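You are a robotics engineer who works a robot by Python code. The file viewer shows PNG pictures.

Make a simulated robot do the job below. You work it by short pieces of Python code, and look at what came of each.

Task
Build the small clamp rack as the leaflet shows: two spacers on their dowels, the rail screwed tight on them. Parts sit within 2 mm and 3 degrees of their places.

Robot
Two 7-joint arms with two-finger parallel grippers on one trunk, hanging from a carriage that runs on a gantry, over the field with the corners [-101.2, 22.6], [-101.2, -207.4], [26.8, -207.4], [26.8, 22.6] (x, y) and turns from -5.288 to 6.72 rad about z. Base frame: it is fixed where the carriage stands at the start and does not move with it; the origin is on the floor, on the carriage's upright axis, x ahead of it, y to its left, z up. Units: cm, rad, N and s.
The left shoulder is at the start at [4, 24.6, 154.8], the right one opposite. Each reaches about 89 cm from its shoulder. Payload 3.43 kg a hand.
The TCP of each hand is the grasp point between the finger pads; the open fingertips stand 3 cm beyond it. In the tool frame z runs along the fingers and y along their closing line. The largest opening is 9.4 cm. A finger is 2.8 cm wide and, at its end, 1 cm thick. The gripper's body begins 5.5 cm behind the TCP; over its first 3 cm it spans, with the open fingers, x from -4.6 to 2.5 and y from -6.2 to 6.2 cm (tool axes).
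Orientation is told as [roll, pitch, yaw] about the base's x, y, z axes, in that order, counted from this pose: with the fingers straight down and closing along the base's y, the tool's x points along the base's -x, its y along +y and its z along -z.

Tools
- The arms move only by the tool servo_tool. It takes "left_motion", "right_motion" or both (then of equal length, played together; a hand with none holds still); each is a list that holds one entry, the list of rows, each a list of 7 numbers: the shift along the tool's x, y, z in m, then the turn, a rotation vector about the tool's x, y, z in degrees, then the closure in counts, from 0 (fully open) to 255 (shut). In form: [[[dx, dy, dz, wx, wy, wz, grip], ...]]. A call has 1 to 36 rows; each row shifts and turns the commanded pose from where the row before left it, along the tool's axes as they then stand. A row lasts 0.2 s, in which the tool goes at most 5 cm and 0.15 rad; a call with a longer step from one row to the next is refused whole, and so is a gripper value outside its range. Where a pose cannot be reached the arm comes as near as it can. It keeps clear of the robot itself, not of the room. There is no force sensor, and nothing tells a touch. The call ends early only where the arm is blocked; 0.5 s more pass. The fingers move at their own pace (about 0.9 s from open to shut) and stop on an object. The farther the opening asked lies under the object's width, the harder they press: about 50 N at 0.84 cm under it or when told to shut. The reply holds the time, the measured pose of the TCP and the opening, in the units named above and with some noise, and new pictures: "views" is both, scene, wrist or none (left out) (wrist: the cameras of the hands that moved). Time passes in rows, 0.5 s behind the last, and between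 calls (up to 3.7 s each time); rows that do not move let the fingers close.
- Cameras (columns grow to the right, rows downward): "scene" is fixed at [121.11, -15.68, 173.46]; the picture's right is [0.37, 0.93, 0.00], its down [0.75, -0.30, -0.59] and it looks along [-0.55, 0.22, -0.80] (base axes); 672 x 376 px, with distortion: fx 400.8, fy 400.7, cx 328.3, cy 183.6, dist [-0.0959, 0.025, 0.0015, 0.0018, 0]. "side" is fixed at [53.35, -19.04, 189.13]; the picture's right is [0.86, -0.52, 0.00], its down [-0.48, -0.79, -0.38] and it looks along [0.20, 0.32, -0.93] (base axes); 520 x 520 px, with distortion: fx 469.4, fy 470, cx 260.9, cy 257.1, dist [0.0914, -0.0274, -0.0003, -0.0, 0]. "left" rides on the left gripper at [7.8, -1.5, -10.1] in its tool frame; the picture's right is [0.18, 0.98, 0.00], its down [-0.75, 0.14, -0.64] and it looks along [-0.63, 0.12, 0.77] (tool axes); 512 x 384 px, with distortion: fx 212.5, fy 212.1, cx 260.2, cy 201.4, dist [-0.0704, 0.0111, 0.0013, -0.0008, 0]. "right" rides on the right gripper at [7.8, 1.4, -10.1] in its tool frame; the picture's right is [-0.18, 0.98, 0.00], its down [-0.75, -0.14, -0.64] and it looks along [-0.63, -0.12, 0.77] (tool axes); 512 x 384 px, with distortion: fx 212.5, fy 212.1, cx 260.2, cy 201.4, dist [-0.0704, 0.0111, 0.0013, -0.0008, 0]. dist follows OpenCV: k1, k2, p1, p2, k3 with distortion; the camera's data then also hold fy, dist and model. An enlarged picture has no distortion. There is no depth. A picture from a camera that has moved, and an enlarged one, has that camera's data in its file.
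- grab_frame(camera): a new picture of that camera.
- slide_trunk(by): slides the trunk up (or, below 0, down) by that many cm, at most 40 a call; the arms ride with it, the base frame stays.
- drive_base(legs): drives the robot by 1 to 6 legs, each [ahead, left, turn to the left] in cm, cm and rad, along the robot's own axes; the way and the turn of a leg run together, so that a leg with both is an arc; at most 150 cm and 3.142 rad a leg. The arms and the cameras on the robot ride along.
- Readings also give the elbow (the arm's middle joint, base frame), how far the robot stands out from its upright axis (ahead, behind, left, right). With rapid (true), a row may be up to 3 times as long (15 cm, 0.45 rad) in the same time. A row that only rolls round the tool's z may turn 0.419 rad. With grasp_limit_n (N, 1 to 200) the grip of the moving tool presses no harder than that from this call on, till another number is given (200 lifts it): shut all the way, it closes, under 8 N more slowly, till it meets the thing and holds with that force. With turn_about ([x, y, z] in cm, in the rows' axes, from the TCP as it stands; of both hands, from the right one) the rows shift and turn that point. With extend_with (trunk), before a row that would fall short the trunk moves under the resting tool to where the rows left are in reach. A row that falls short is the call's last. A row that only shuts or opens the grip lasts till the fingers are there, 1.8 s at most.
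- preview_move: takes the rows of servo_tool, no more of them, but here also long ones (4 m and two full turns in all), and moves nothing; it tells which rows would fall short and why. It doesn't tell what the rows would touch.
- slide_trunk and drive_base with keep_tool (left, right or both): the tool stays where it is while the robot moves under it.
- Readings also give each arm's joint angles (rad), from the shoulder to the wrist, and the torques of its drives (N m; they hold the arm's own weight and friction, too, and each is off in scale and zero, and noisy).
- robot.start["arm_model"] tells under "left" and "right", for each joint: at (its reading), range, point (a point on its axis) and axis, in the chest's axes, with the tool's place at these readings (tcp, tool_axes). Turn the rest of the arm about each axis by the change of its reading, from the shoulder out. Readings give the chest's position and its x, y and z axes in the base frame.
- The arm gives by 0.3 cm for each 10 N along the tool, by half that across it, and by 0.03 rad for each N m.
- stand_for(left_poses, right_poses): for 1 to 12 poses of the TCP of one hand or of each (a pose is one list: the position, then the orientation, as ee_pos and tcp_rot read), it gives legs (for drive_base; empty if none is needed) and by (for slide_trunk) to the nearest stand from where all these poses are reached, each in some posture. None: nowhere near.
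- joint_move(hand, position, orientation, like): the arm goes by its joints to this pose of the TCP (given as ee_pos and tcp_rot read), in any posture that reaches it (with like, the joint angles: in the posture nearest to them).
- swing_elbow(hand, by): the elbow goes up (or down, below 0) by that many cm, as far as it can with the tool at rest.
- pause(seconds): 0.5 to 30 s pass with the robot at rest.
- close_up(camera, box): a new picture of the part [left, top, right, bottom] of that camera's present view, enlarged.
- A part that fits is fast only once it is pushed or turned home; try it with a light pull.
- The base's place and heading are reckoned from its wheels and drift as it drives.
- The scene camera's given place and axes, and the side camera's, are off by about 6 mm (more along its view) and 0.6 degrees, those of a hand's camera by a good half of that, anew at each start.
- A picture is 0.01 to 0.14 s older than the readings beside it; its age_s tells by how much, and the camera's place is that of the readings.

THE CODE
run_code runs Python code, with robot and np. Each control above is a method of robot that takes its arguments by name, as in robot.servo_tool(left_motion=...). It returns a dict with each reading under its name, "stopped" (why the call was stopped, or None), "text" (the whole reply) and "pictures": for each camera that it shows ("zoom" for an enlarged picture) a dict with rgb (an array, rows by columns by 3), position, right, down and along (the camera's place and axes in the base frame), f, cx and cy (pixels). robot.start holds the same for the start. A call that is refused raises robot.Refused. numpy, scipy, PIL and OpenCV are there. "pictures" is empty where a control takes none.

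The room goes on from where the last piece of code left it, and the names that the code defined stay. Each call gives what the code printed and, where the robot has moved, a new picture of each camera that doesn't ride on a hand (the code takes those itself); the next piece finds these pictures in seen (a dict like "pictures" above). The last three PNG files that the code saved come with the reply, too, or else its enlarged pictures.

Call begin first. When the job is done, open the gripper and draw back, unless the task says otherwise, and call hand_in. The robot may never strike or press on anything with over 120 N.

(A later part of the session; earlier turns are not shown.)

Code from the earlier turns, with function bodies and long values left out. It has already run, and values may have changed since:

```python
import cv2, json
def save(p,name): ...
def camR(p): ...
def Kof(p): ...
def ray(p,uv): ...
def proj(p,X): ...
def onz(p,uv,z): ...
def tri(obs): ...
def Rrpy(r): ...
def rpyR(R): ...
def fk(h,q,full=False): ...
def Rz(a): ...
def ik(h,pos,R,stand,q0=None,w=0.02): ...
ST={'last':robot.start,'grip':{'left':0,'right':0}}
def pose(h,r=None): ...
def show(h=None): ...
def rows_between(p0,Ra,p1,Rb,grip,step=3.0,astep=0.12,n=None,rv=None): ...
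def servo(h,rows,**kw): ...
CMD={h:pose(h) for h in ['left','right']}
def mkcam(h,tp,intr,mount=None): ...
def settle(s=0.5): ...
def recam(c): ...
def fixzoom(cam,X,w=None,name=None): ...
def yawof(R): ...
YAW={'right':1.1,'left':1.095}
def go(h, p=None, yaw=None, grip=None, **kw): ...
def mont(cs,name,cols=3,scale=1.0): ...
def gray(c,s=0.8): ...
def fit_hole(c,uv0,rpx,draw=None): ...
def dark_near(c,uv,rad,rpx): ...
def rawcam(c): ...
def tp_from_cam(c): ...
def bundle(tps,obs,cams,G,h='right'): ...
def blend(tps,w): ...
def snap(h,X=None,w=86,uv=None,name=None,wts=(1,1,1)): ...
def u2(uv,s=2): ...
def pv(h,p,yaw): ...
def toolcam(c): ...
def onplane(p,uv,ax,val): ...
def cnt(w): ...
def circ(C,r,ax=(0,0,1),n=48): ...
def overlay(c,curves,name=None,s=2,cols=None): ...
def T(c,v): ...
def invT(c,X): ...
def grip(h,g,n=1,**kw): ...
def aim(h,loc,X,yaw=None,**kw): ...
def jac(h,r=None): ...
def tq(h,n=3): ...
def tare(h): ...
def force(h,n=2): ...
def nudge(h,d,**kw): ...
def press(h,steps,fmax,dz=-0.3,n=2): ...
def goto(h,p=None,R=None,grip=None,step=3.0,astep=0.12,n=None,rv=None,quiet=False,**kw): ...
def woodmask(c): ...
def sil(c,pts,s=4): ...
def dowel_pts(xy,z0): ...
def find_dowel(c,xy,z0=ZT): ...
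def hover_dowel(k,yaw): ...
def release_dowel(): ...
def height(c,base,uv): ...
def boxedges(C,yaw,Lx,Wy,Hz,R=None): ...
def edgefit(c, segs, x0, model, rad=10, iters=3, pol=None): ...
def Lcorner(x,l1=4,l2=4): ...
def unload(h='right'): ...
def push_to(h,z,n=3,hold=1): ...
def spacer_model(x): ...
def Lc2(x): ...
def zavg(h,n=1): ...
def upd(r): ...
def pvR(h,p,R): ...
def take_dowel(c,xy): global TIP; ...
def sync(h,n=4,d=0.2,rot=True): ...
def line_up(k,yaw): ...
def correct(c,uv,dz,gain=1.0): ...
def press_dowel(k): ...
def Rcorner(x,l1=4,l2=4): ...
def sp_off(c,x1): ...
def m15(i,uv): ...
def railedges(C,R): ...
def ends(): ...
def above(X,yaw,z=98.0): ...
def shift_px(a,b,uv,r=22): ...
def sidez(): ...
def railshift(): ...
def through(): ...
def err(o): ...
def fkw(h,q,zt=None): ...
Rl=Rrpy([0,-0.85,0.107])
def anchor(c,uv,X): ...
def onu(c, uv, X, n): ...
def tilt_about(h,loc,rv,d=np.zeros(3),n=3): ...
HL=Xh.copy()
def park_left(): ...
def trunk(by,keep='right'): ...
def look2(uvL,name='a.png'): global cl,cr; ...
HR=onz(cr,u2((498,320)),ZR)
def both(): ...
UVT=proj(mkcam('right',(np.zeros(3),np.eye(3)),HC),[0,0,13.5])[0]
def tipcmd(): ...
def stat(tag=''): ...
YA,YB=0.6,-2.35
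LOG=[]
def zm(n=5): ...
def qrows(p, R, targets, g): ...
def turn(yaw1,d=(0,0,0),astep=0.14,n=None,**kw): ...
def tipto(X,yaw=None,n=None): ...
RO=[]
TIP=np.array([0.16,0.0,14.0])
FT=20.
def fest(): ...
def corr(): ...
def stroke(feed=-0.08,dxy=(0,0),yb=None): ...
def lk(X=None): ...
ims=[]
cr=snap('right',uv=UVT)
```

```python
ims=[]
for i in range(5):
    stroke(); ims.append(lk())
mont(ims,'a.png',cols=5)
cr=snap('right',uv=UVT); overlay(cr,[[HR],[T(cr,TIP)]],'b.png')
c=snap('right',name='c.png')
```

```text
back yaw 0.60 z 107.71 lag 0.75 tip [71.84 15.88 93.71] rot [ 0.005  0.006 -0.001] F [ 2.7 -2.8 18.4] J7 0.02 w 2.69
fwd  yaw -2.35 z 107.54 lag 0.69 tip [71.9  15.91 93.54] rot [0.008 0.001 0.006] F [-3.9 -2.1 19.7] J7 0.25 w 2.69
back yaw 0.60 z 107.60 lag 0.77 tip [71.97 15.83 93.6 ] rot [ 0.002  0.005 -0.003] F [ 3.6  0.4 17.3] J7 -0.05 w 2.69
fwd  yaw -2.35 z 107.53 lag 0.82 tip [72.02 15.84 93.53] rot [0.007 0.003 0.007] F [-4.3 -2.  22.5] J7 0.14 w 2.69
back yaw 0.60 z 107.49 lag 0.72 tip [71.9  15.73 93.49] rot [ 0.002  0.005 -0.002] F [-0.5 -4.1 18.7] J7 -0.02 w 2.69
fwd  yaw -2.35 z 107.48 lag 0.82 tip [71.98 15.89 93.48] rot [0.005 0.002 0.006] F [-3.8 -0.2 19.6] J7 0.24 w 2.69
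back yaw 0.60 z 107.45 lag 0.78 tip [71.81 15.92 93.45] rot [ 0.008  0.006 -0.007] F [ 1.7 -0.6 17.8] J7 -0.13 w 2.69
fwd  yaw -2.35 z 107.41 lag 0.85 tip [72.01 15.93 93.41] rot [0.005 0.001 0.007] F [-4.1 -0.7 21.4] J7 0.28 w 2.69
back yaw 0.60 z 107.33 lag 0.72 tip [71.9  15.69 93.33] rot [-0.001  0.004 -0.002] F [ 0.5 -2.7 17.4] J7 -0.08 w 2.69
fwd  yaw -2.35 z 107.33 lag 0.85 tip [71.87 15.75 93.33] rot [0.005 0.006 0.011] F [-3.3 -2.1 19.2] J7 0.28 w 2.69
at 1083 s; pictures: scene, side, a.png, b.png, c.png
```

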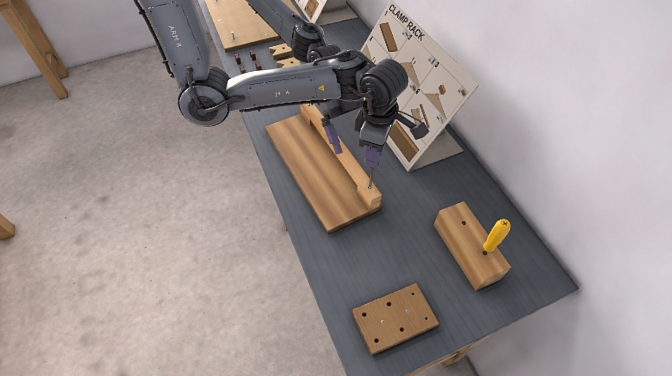

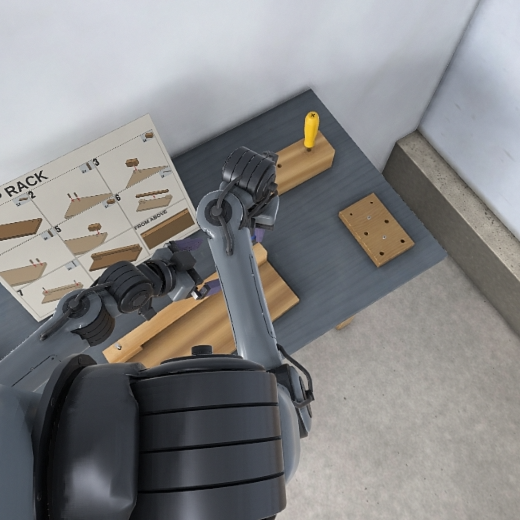

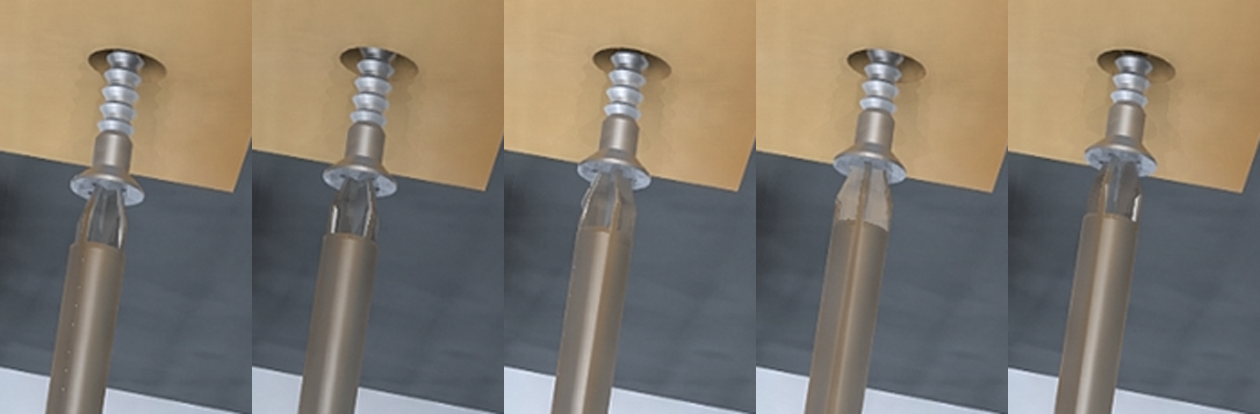

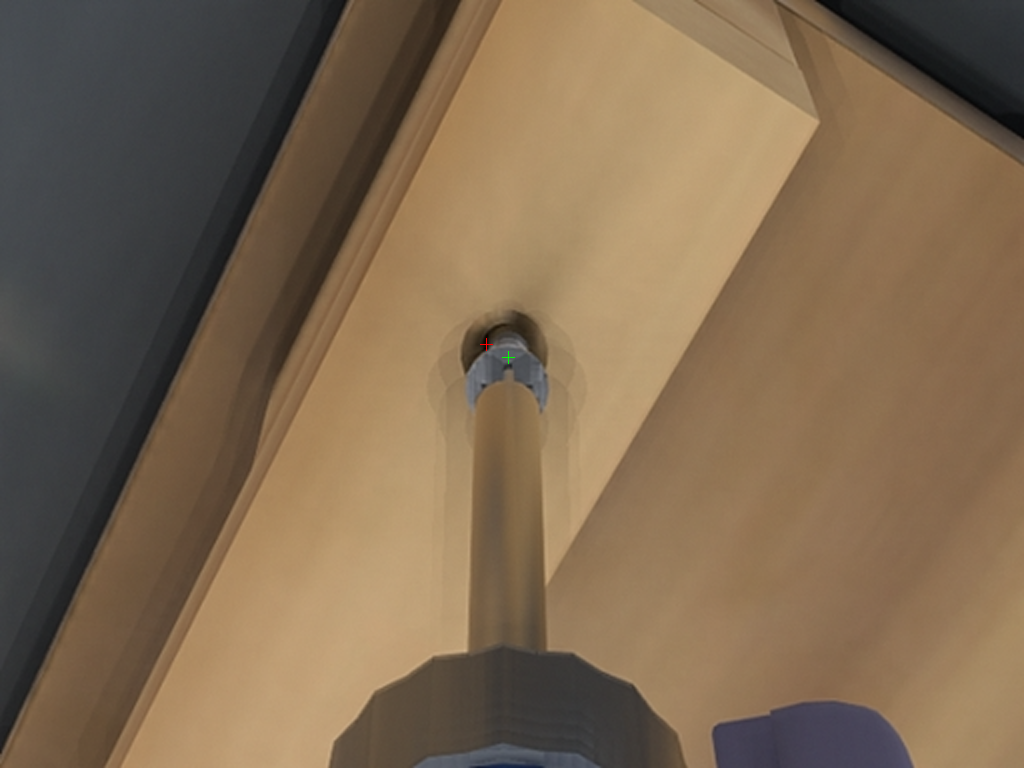

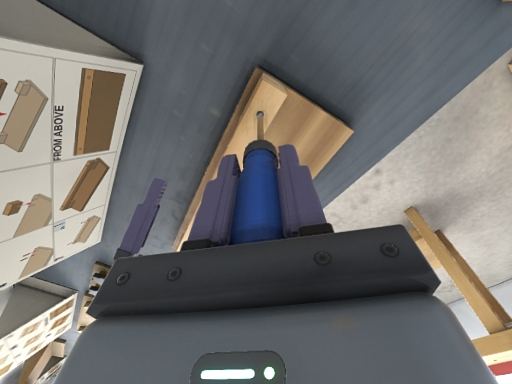

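```python
FT=26.
ims=[]
for i in range(9):
    stroke()
    if i%2==0: ims.append(lk())
mont(ims,'a.png',cols=5)
cr=snap('right',uv=UVT); overlay(cr,[[HR],[T(cr,TIP)]],'b.png')
fixzoom('side',HL,60,'c.png')
```

```text
back yaw 0.60 z 107.25 lag 0.92 tip [71.82 15.81 93.25] rot [-0.001  0.007 -0.002] F [ 0.7 -1.8 21.8] J7 -0.05 w 2.69
fwd  yaw -2.35 z 107.20 lag 1.04 tip [71.92 15.95 93.2 ] rot [-0.     0.001  0.013] F [-4.5 -3.1 25.2] J7 0.35 w 2.69
back yaw 0.60 z 107.17 lag 1.01 tip [71.84 15.83 93.17] rot [ 0.006  0.003 -0.009] F [ 0.5 -2.9 25.2] J7 -0.04 w 2.69
fwd  yaw -2.35 z 107.05 lag 0.98 tip [71.92 15.84 93.05] rot [ 0.004 -0.001  0.01 ] F [-5.  -0.8 24.8] J7 0.07 w 2.69
back yaw 0.60 z 107.18 lag 1.13 tip [71.97 15.83 93.18] rot [ 0.002  0.005 -0.001] F [-1.  -4.2 25.1] J7 -0.11 w 2.69
fwd  yaw -2.35 z 106.90 lag 0.91 tip [71.97 15.97 92.9 ] rot [0.009 0.002 0.012] F [-6.  -4.2 27.4] J7 0.25 w 2.69
back yaw 0.60 z 107.13 lag 1.14 tip [71.9  15.83 93.13] rot [ 0.005  0.006 -0.005] F [-0.2 -3.4 24.9] J7 -0.06 w 2.69
fwd  yaw -2.35 z 107.04 lag 1.11 tip [72.05 15.88 93.04] rot [0.001 0.006 0.009] F [-3.  -2.1 25.5] J7 0.42 w 2.69
back yaw 0.60 z 106.99 lag 1.03 tip [71.92 15.94 92.99] rot [ 0.005  0.012 -0.009] F [ 1.1 -2.5 21.6] J7 -0.09 w 2.69
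fwd  yaw -2.35 z 106.87 lag 1.05 tip [72.01 16.   92.87] rot [0.002 0.006 0.014] F [-4.3 -2.  26.4] J7 0.36 w 2.69
back yaw 0.60 z 106.82 lag 0.98 tip [71.9  15.9  92.82] rot [ 0.005  0.006 -0.003] F [ 2.2 -0.3 23.2] J7 -0.08 w 2.69
fwd  yaw -2.35 z 106.82 lag 1.11 tip [71.86 15.9  92.82] rot [0.001 0.003 0.015] F [-4.4 -1.7 26.4] J7 0.34 w 2.69
back yaw 0.60 z 106.87 lag 1.12 tip [71.82 15.79 92.87] rot [ 0.002  0.008 -0.008] F [ 0.  -4.  25.3] J7 -0.07 w 2.69
fwd  yaw -2.35 z 106.74 lag 1.04 tip [71.94 16.04 92.74] rot [0.002 0.002 0.014] F [-3.8 -0.2 26.3] J7 0.37 w 2.66
back yaw 0.60 z 106.75 lag 1.03 tip [71.84 16.01 92.75] rot [-0.     0.009 -0.009] F [ 0.6 -1.7 25.7] J7 -0.09 w 2.66
fwd  yaw -2.35 z 106.73 lag 1.08 tip [71.99 15.91 92.73] rot [-0.     0.006  0.014] F [-4.8 -1.1 23.8] J7 0.37 w 2.66
back yaw 0.60 z 106.59 lag 0.95 tip [71.85 15.87 92.59] rot [-0.     0.007 -0.006] F [-0.3 -1.  22.2] J7 -0.09 w 2.66
fwd  yaw -2.35 z 106.64 lag 1.16 tip [72.04 15.93 92.64] rot [0.006 0.005 0.018] F [-3.6  0.8 28.9] J7 0.0 w 2.66
at 1170 s; pictures: scene, side, a.png, b.png, c.png
```

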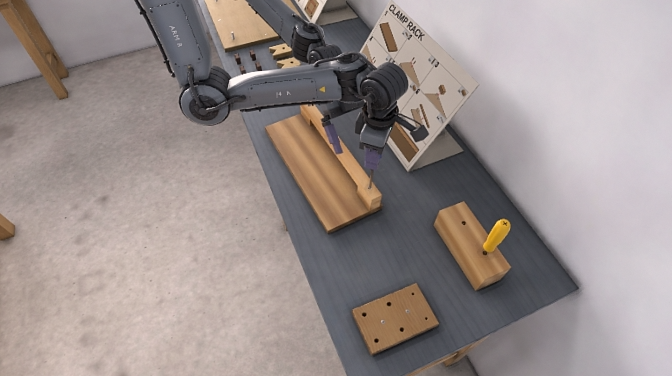

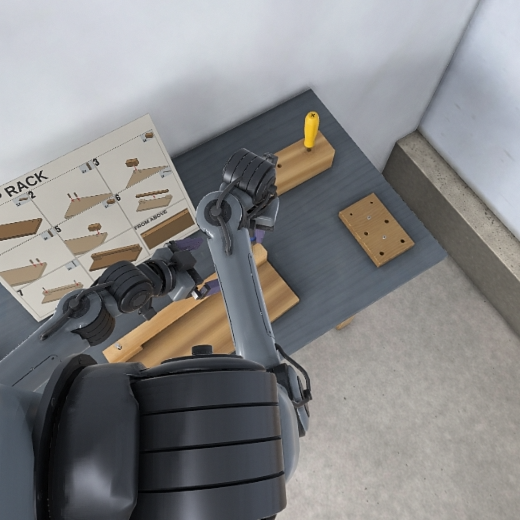

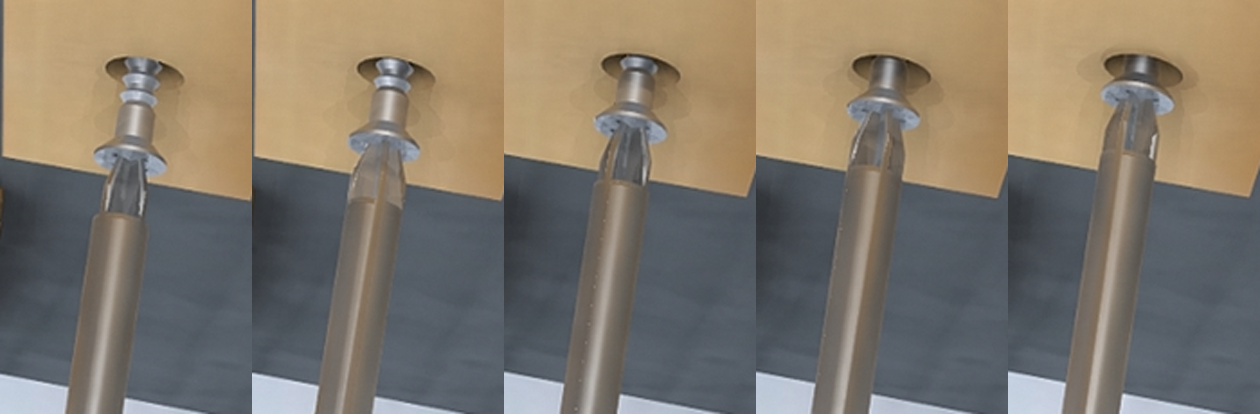

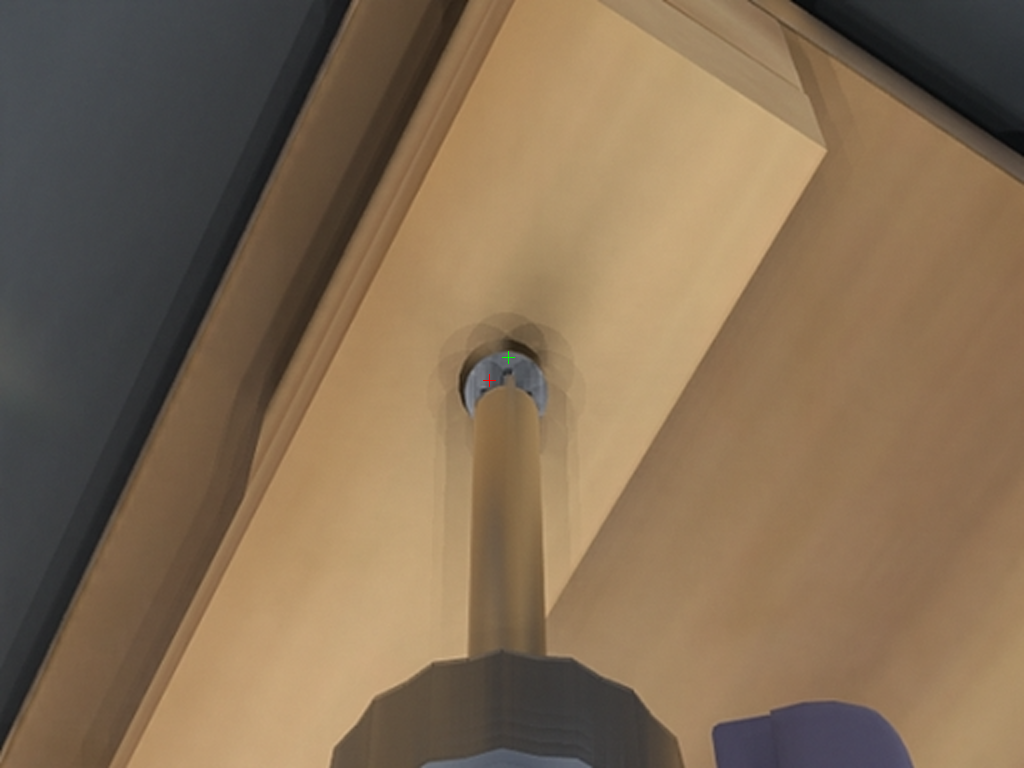

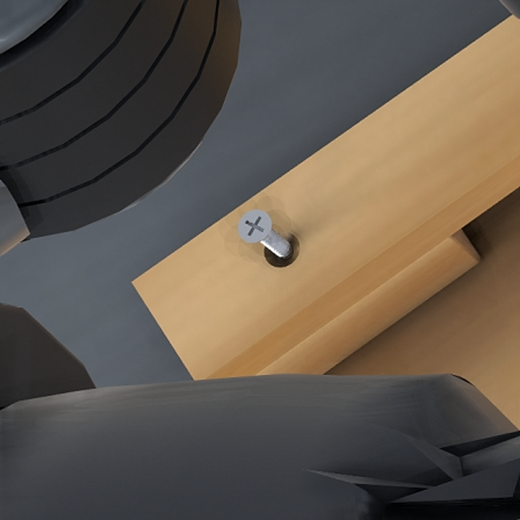

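```python
turn(-1.07); stat()
turn(-1.07,[0,0,1.2],n=4); stat()
turn(-1.07,[0,0,4.5],n=4); stat()
TIP=np.array([0.16,0.0,13.55])
cl=snap('left',HR+[0,0,2.6],w=86,name='a.png')
print(CMD['right'][0],tipcmd())
print(pv('right',[HL[0],HL[1],111],-1.07))
print(pvR('left',[27.5,12.3,101],Rl))
```

```text
yaw -1.07 z 106.54 lag 1.06 tip [71.85 16.07 92.54] rot [ 0.011  0.005 -0.006] F [-0.3  2.9 23.1] J7 -0.07 w 2.66
 yaw -1.07 z 106.73 lag 0.05 tip [71.92 15.97 92.73] rot [ 0.019 -0.003 -0.007] F [1.7 5.1 0.9] J7 -0.05 w 2.66
 yaw -1.07 z 111.15 lag -0.03 tip [72.03 15.73 97.15] rot [ 0.007 -0.006 -0.006] F [ 0.1 -1.   0.8] J7 -0.01 w 2.66
[ 71.891  15.481 111.18 ] [71.814 15.622 97.63 ]
right hand would fall short: row 6, 7, 8, 9, 10, 11, 12 (row 6: the arm would meet the other arm; short by 1.3 cm and 0.0 rad; the last pose is in reach with the trunk moved by -15.0 cm; with extend_with the robot looks for a place from which the rows are in reach)
every row is in reach
at 1175 s; pictures: scene, side, a.png
```

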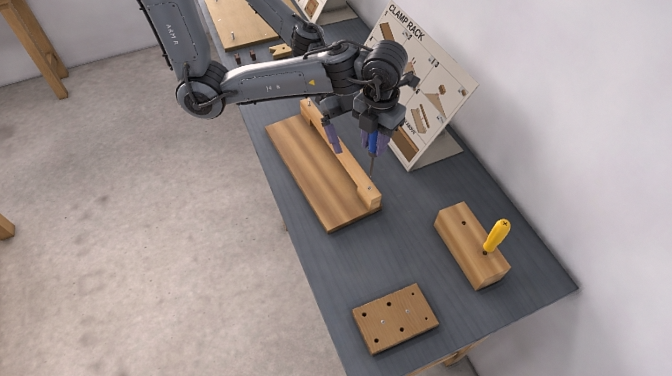

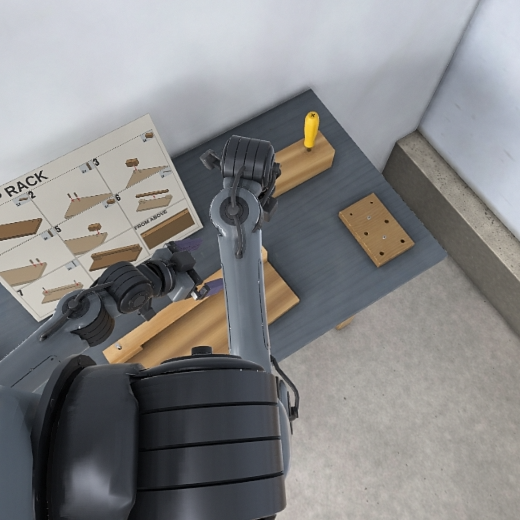

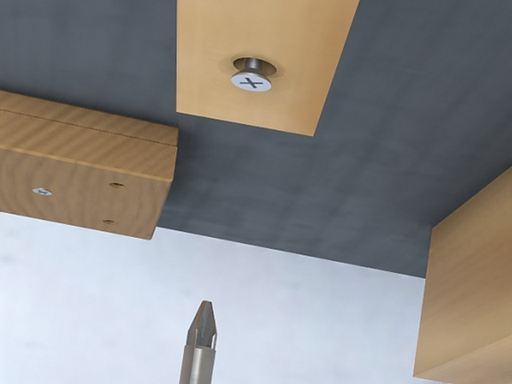

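```python
goto('left',[58,15.8,103.5],Rl,quiet=True)
goto('left',[45,14,103.5],Rl,quiet=True)
goto('left',[27.5,12.3,103.5],Rl,quiet=True)
goto('left',[27.5,12.3,101],Rl)
cl=snap('left',HL+[0,0,2.6],w=86,name='a.png')
print(pv('right',[HL[0],HL[1],111.2],-1.07))
print(pv('right',[HL[0],HL[1],111.2],0.1))
show()
```

```text
left at [ 27.47  12.21 100.98] err [-0.03 -0.09 -0.02] rot err [-0.006 -0.004 -0.002] w 9.38
every row is in reach
every row is in reach
left [27.47, 12.21, 100.98] [-0.01, -0.853, 0.113] w 9.38 q [-0.703, 0.525, -0.407, 2.03, -0.34, -0.321, -0.042] tq [-1.88, 1.67, 0.43, 7.43, -0.15, 0.6, -0.05]
right [71.99, 15.53, 111.1] [0.009, 0.005, -1.076] w 2.66 q [0.016, 0.098, 0.0, 1.89, 0.295, -1.911, 1.89] tq [10.84, 1.64, -0.76, 9.16, 0.13, 0.09, 0.0]
t 1179.4 chest [26.2, -8.96, 154.73] base [26.15, -9.1, 1.095]
at 1179 s; pictures: scene, side, a.png
```

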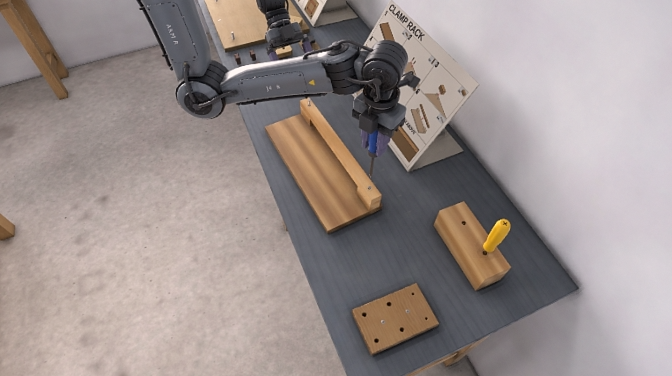

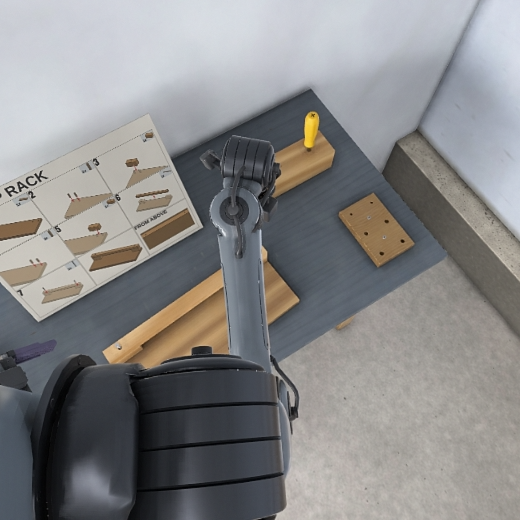

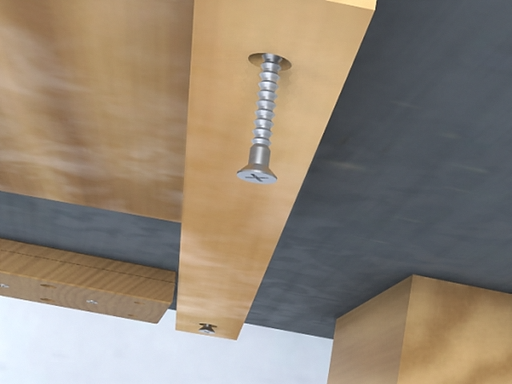

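```python
go('right',[HL[0]+0.08,HL[1]-0.14,111.2],-0.5)
r=settle(0.5); print([l for l in r['text'].split('\n') if 'allow' in l])
sync('right',6,rot=False)
for yw in [1.4,1.0,0.6,-2.0,-2.35]:
    print(yw,pv('right',CMD['right'][0]+[0,0,-3],yw))
def both(H=None):
    H=HC_[0] if H is None else H
    cl=snap('left',H+[0,0,2.6],w=86); cr=snap('right',uv=UVT)
    overlay(cr,[[H],[T(cr,TIP)]],'a.png'); overlay(cl,[[H],[H+[0,0,2.25]]],'b.png'); return cl,cr
HC_=[HL]
cl,cr=both()
```

```text
right at [ 38.58  12.3  111.12] err [ 0.088 -0.09  -0.08 ] rot err [ 0.007 -0.003 -0.007] w 2.66
[]
sync [ 0.016  0.052 -0.078] [0.027 0.055 0.047] [ 0.007 -0.002 -0.007]
1.4 every row is in reach
1.0 every row is in reach
0.6 every row is in reach
-2.0 right hand would fall short: row 11, 12, 13 (row 11: joint 6, 7 at its end (1 is at the shoulder); short by 0.1 cm and 0.105 rad; another posture of the arm reaches the last pose; with extend_with the robot looks for a place from which the rows are in reach)
-2.35 right hand would fall short: row 11, 12, 13, 14, 15, 16 (row 11: joint 6, 7 at its end (1 is at the shoulder); short by 0.1 cm and 0.122 rad; another posture of the arm reaches the last pose; with extend_with the robot looks for a place from which the rows are in reach)
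at 1186 s; pictures: scene, side, a.png, b.png
```

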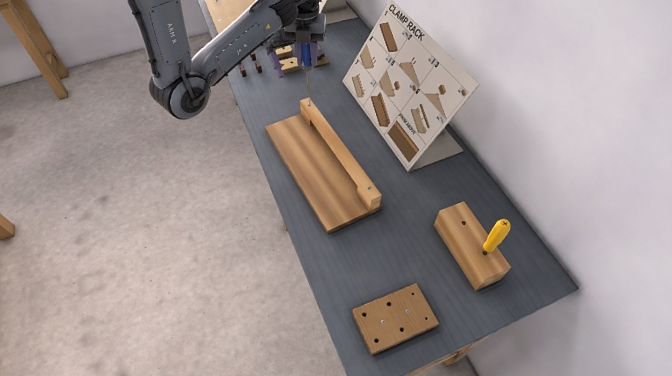

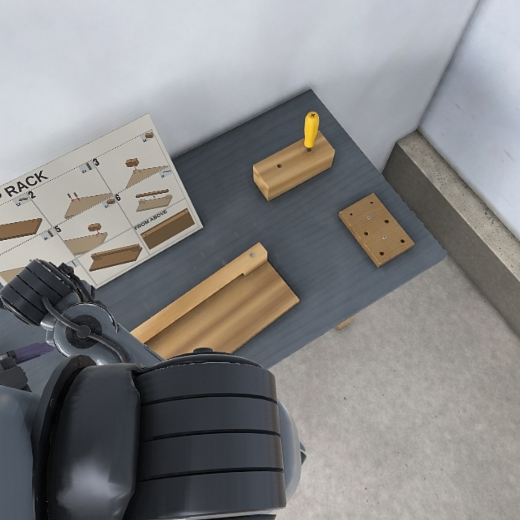

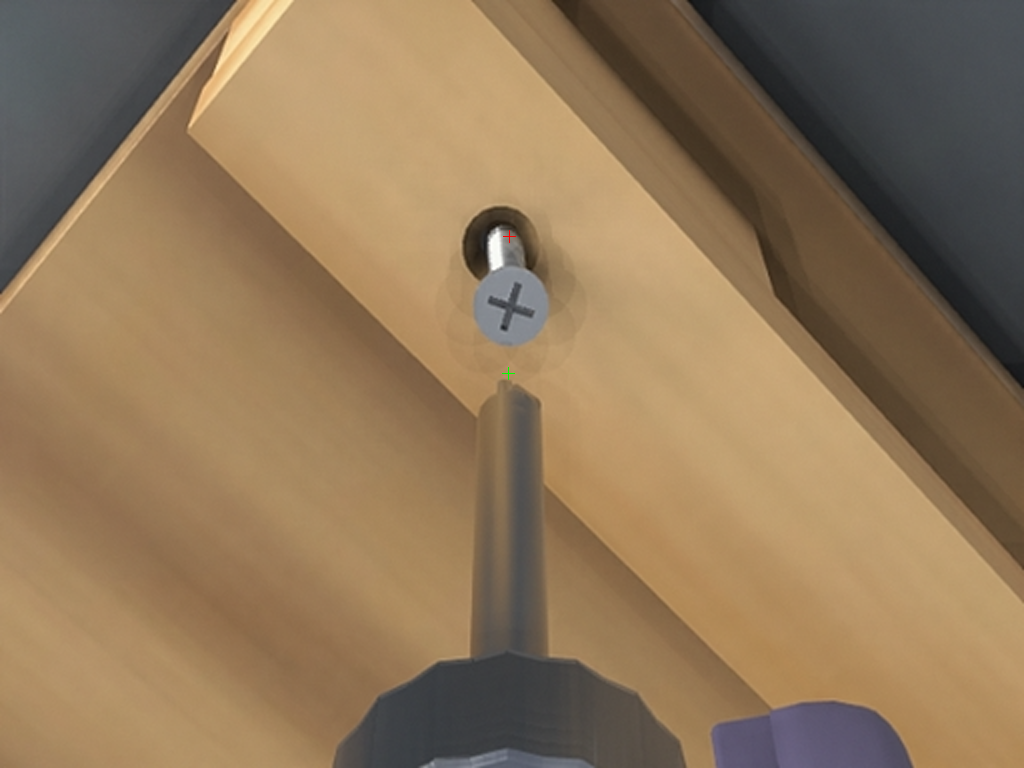

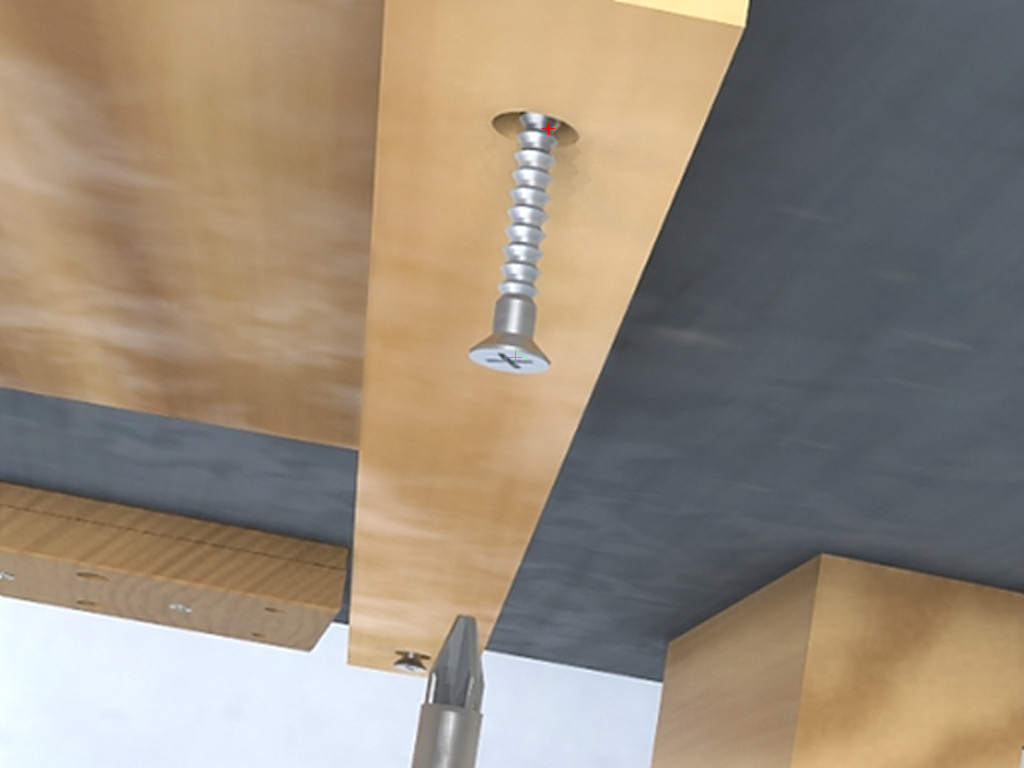

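```python
tipto(HL+[0.03,0.0,3.0],n=3); stat()
RO=[]
for yw in [1.3,0.7,0.1,-0.7,-1.47,-1.0]:
    turn(yw); stat()
    c=snap('left',HL+[0,0,2.6],w=86); RO.append(c)
    if yw==-1.47: cr=snap('right',uv=UVT); overlay(cr,[[HL],[T(cr,TIP)]],'b.png')
mont([cv2.resize(c['rgb'][140:330,180:320],None,fx=3,fy=3,interpolation=cv2.INTER_CUBIC) for c in RO],'ro.png',cols=3)
print(pv('right',CMD['right'][0]+[0,0,-4.5],-1.5)); print(pv('right',CMD['right'][0]+[0,0,-4.5],1.3))
```

```text
yaw -0.50 z 109.51 lag -0.09 tip [38.6  12.76 95.96] rot [ 0.007 -0.003 -0.007] F [ 9.2 -1.1  0.1] J7 -0.03 w 2.66
 yaw 1.30 z 109.61 lag 0.01 tip [38.47 12.59 96.06] rot [ 0.005  0.005 -0.003] F [10.2  6.9 -4. ] J7 0.01 w 2.66
 yaw 0.70 z 109.60 lag 0.00 tip [38.45 12.51 96.05] rot [ 0.006 -0.    -0.006] F [ 8.4  4.  -1.9] J7 -0.01 w 2.66
 yaw 0.10 z 109.68 lag 0.08 tip [38.45 12.61 96.13] rot [ 0.004  0.    -0.003] F [ 7.9  2.9 -1.6] J7 -0.09 w 2.66
 yaw -0.70 z 109.67 lag 0.07 tip [38.53 12.62 96.12] rot [ 0.002 -0.003 -0.001] F [ 8.  -0.8  0.2] J7 -0.13 w 2.66
 yaw -1.47 z 109.65 lag 0.05 tip [38.4  12.61 96.1 ] rot [ 0.    -0.004  0.   ] F [  8.5 -11.9   6.2] J7 -0.08 w 2.66
 yaw -1.00 z 109.70 lag 0.10 tip [38.33 12.51 96.15] rot [ 0.002  0.004 -0.007] F [ 7.8 -9.7  5. ] J7 -0.03 w 2.66
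every row is in reach
every row is in reach
at 1198 s; pictures: scene, side, b.png, ro.png
```

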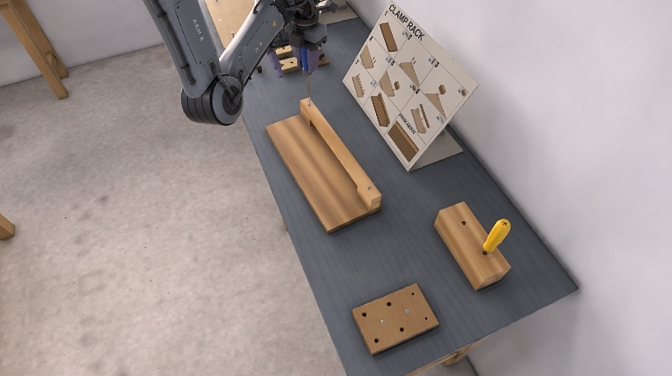

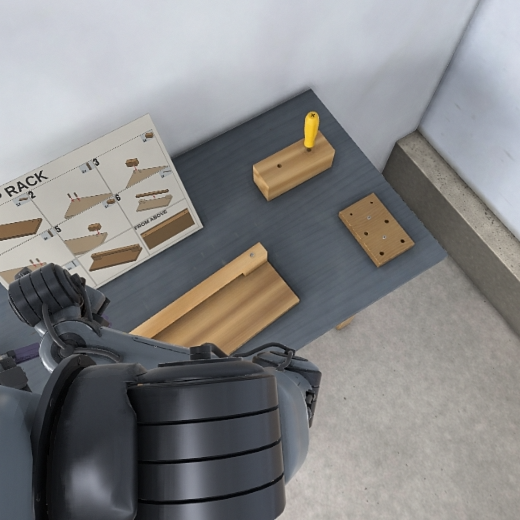

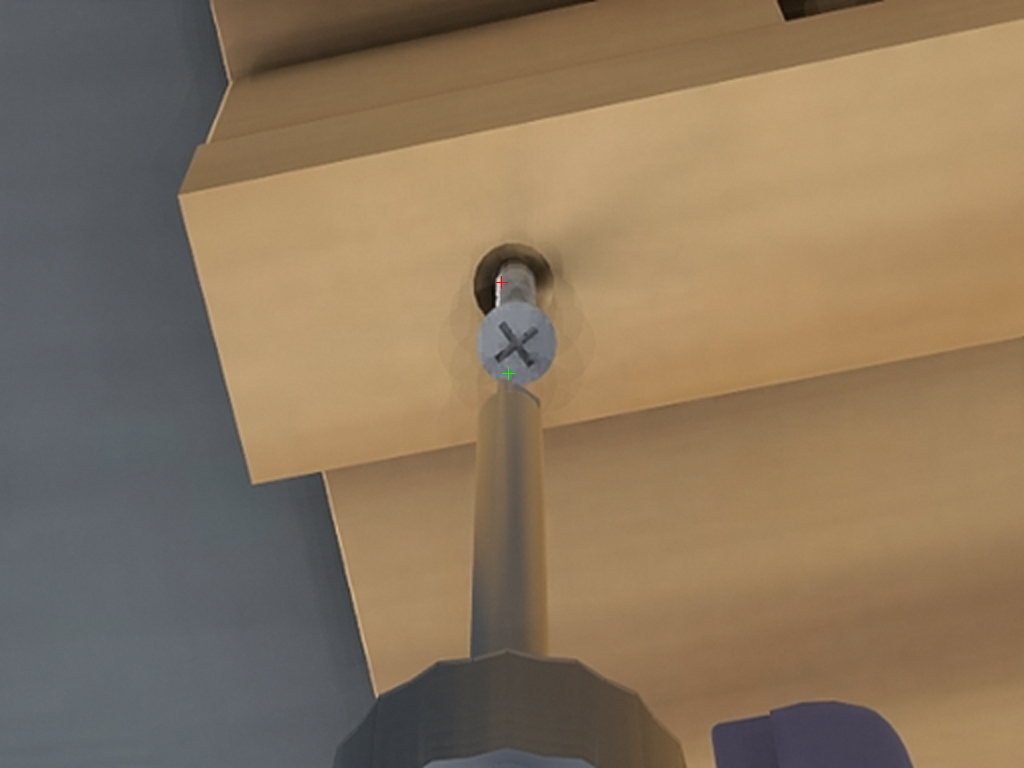

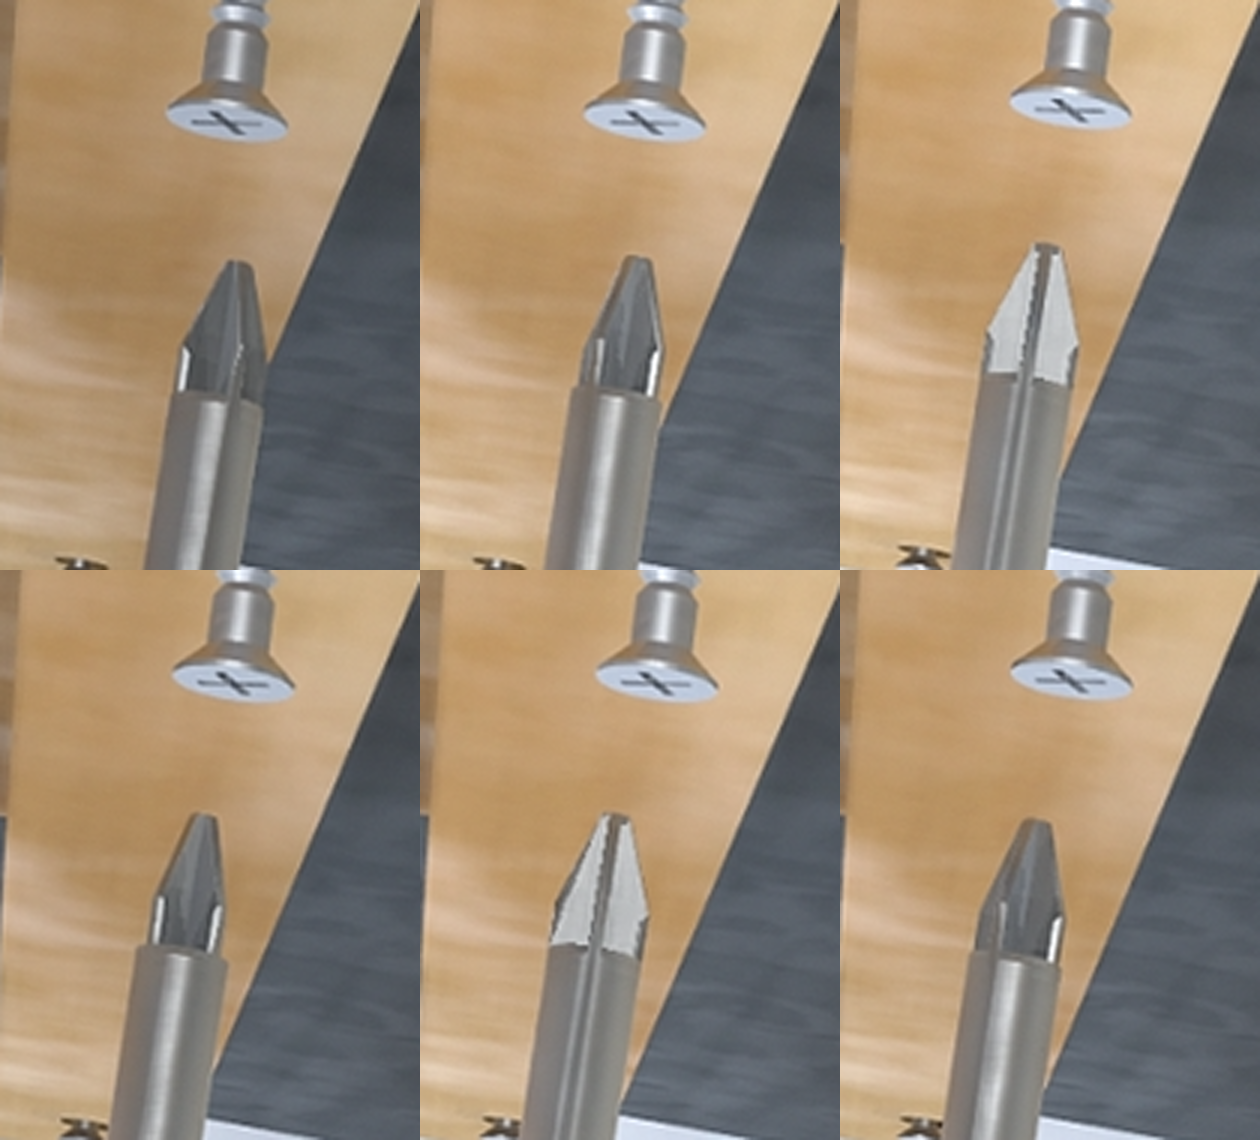

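```python
TIP=np.array([0.0,0.0,13.55])
tipto(HL+[0.09,0.0,2.9],0.64); stat()
tare('right')
def lk(X=None):
    c=snap('left',HC_[0]+[0,0,2.6],w=86); return cv2.resize(c['rgb'][25:255,190:330],None,fx=1.8,fy=1.8,interpolation=cv2.INTER_CUBIC)
ims=[lk()]
for dz in [-0.4,-0.3,-0.25,-0.25]:
    turn(0.64,[0,0,dz],n=2); stat(); ims.append(lk())
mont(ims,'a.png',cols=5)
cr=snap('right',uv=UVT); overlay(cr,[[HL],[T(cr,TIP)]],'b.png')
```

```text
yaw 0.64 z 109.35 lag -0.15 tip [38.55 12.64 95.8 ] rot [ 0.008 -0.001 -0.002] F [ 8.1 -6.6  1.5] J7 -0.05 w 2.66
 yaw 0.64 z 109.08 lag -0.02 tip [38.5  12.67 95.53] rot [ 0.005  0.001 -0.005] F [-0.3  0.3  0.6] J7 -0.02 w 2.66
 yaw 0.64 z 108.80 lag 0.00 tip [38.61 12.7  95.25] rot [ 0.005  0.001 -0.005] F [-0.1  0.   0.5] J7 -0.06 w 2.66
 yaw 0.64 z 108.58 lag 0.03 tip [38.53 12.55 95.03] rot [ 0.005  0.001 -0.005] F [0.3 0.4 0.7] J7 -0.04 w 2.66
 yaw 0.64 z 108.41 lag 0.11 tip [38.62 12.63 94.86] rot [ 0.005  0.002 -0.005] F [ 0.9 -0.6  6.8] J7 -0.07 w 2.66
at 1205 s; pictures: scene, side, a.png, b.png
```

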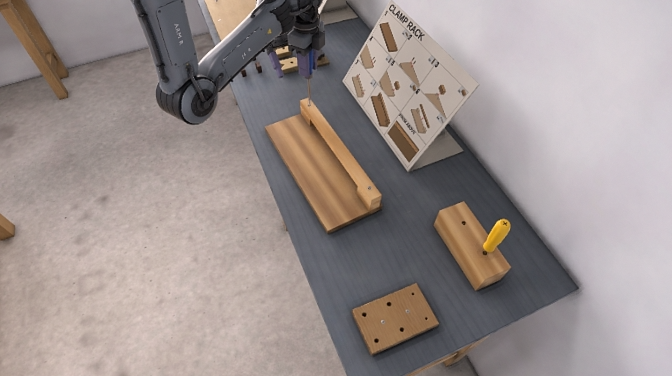

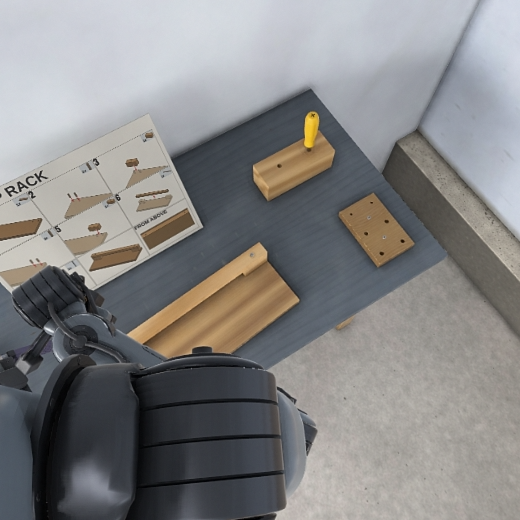

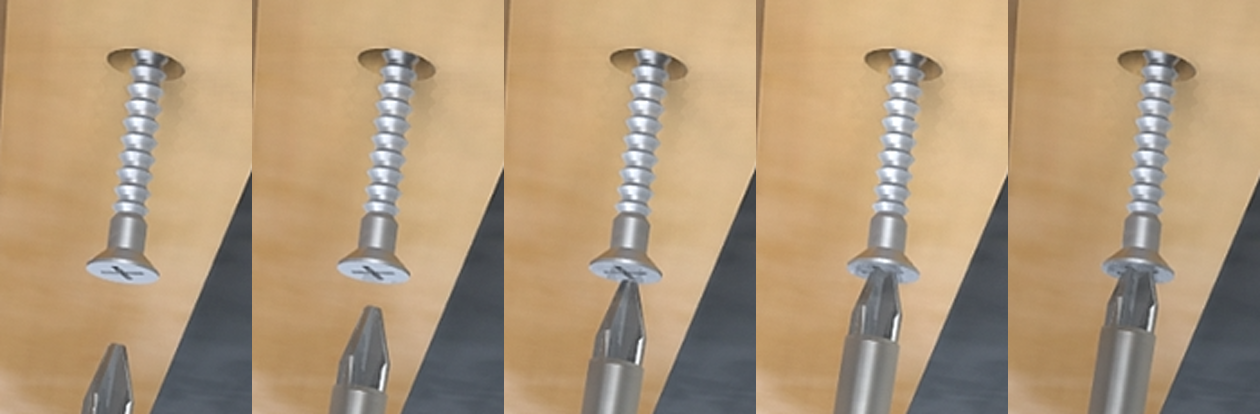

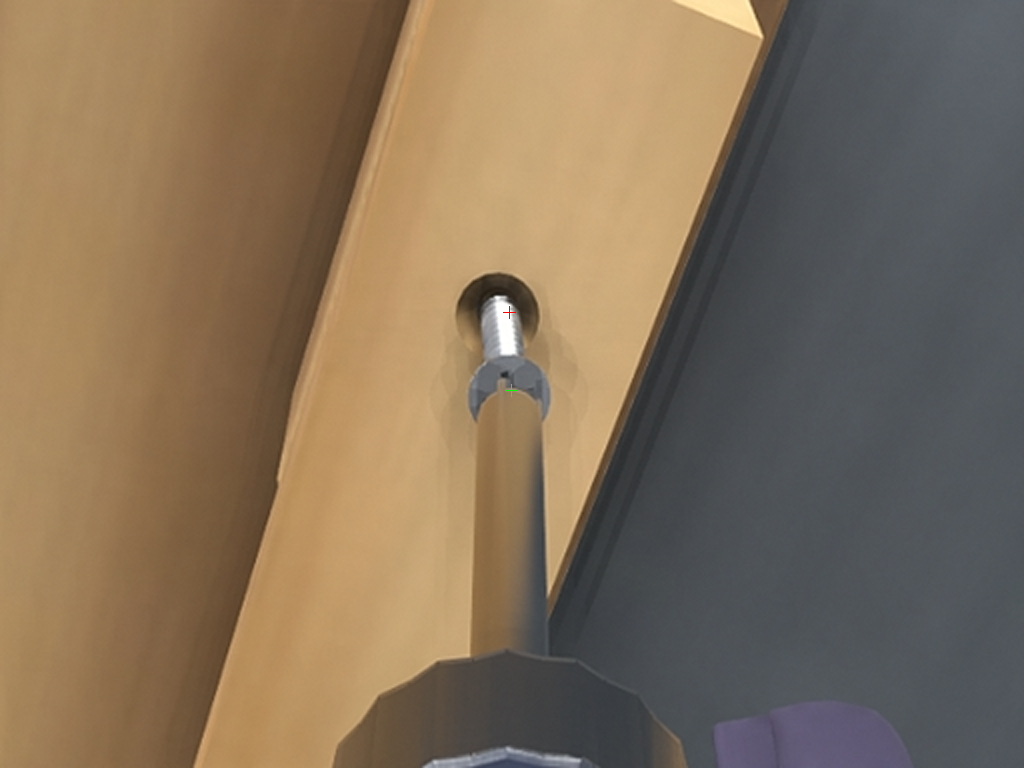

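```python
turn(0.64,[0.03,-0.22,-0.3],n=2); stat(); ims=[lk()]
cr=snap('right',uv=UVT); im1=cr['rgb'][100:260,190:320]
YA,YB=1.35,-1.1
FT=15.
turn(-0.3,[0,0,-0.03]); stat(); ims.append(lk())
turn(YB,[0,0,-0.03]); stat(); ims.append(lk())
cr=snap('right',uv=UVT); im2=cr['rgb'][100:260,190:320]
mont(ims,'a.png',cols=5); mont([im1,im2],'b.png',cols=2,scale=3)
```

```text
yaw 0.64 z 108.53 lag 0.53 tip [38.45 12.58 94.98] rot [ 0.012  0.003 -0.006] F [-1.2  3.8  9.5] J7 -0.07 w 2.66
 yaw -0.30 z 108.40 lag 0.43 tip [38.46 12.45 94.85] rot [ 0.01   0.002 -0.   ] F [-1.1 -1.8 10.7] J7 -0.02 w 2.66
 yaw -1.10 z 108.35 lag 0.41 tip [38.52 12.43 94.8 ] rot [ 0.007 -0.001  0.   ] F [-2.2 -2.1  8.7] J7 0.04 w 2.66
at 1209 s; pictures: scene, side, a.png, b.png
```

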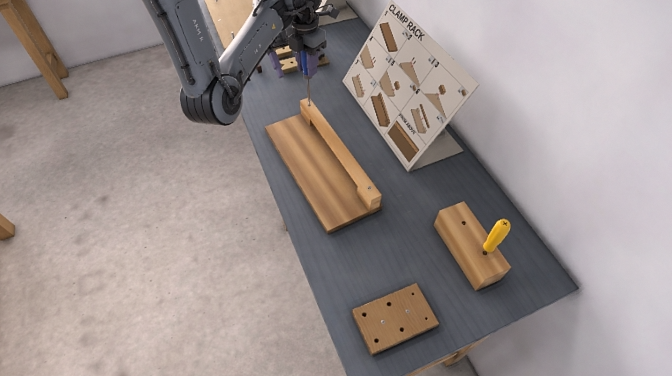

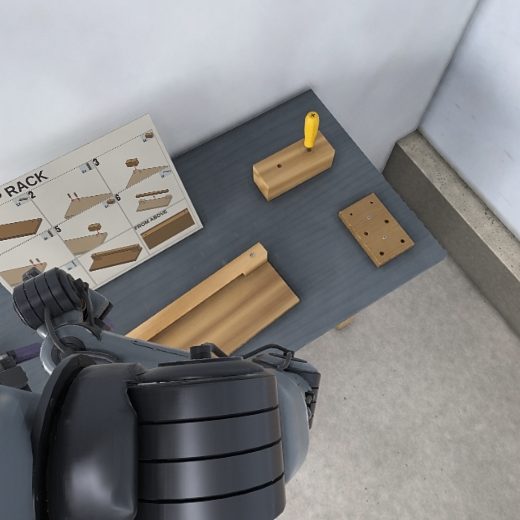

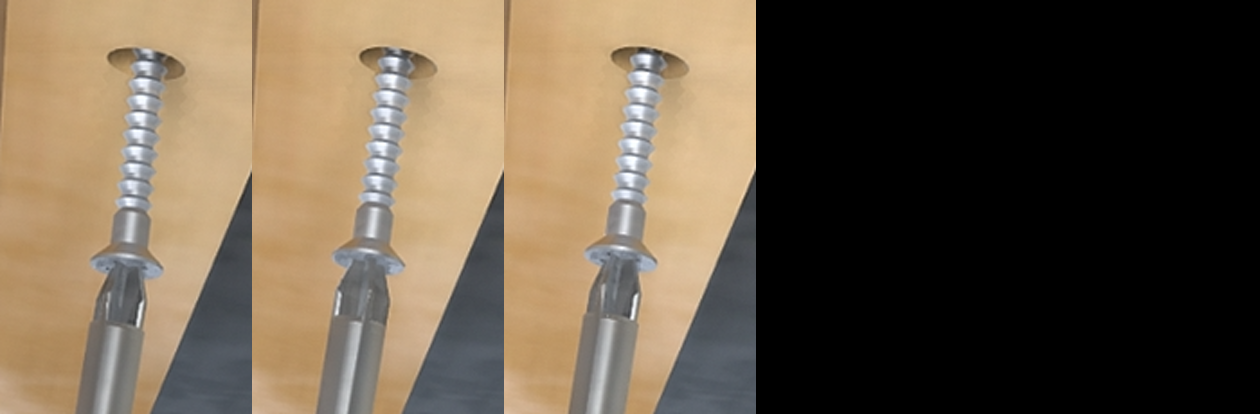

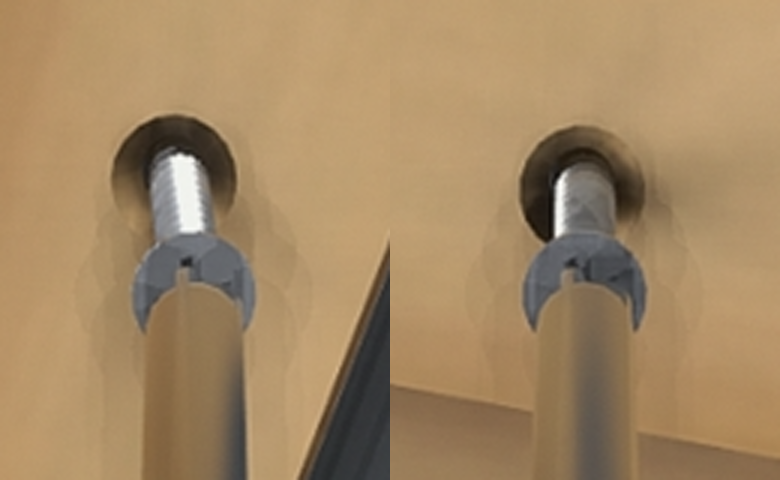

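```python
FT=17.
turn(YB,[0,0,-0.2],n=2)
ims=[]
for i in range(5):
    stroke(feed=-0.07); ims.append(lk())
mont(ims,'a.png',cols=5)
cr=snap('right',uv=UVT); overlay(cr,[[HL],[T(cr,TIP)]],'b.png')
```

```text
back yaw 1.35 z 108.33 lag 0.58 tip [38.39 12.64 94.78] rot [ 0.009  0.003 -0.006] F [ 1.9  1.4 14.5] J7 -0.04 w 2.66
fwd  yaw -1.10 z 108.34 lag 0.72 tip [38.44 12.43 94.79] rot [0.003 0.    0.006] F [-1.  -4.9 18.3] J7 0.03 w 2.66
back yaw 1.35 z 108.34 lag 0.67 tip [38.44 12.45 94.79] rot [ 0.007  0.001 -0.004] F [ 0.6  2.9 13.8] J7 -0.12 w 2.66
fwd  yaw -1.10 z 108.28 lag 0.72 tip [38.58 12.52 94.73] rot [-0.002 -0.002  0.007] F [-1.1 -5.2 18.7] J7 0.04 w 2.66
back yaw 1.35 z 108.22 lag 0.61 tip [38.49 12.49 94.67] rot [ 0.003  0.004 -0.01 ] F [ 0.6  1.  14.7] J7 -0.11 w 2.66
fwd  yaw -1.10 z 108.08 lag 0.58 tip [38.49 12.55 94.53] rot [ 0.001 -0.003  0.005] F [-0.1 -4.9 18. ] J7 0.11 w 2.66
back yaw 1.35 z 108.17 lag 0.67 tip [38.47 12.55 94.62] rot [ 0.004  0.006 -0.004] F [ 2.2  1.8 16.2] J7 -0.02 w 2.66
fwd  yaw -1.10 z 108.05 lag 0.62 tip [38.52 12.47 94.5 ] rot [-0.003  0.001  0.004] F [-0.1 -5.5 18.4] J7 0.11 w 2.66
back yaw 1.35 z 108.05 lag 0.60 tip [38.51 12.35 94.5 ] rot [ 0.007  0.003 -0.003] F [ 1.3 -0.8 16.9] J7 -0.05 w 2.66
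fwd  yaw -1.10 z 108.12 lag 0.75 tip [38.5  12.54 94.57] rot [0.002 0.001 0.011] F [ 0.6 -6.3 19. ] J7 0.06 w 2.66
at 1250 s; pictures: scene, side, a.png, b.png
```

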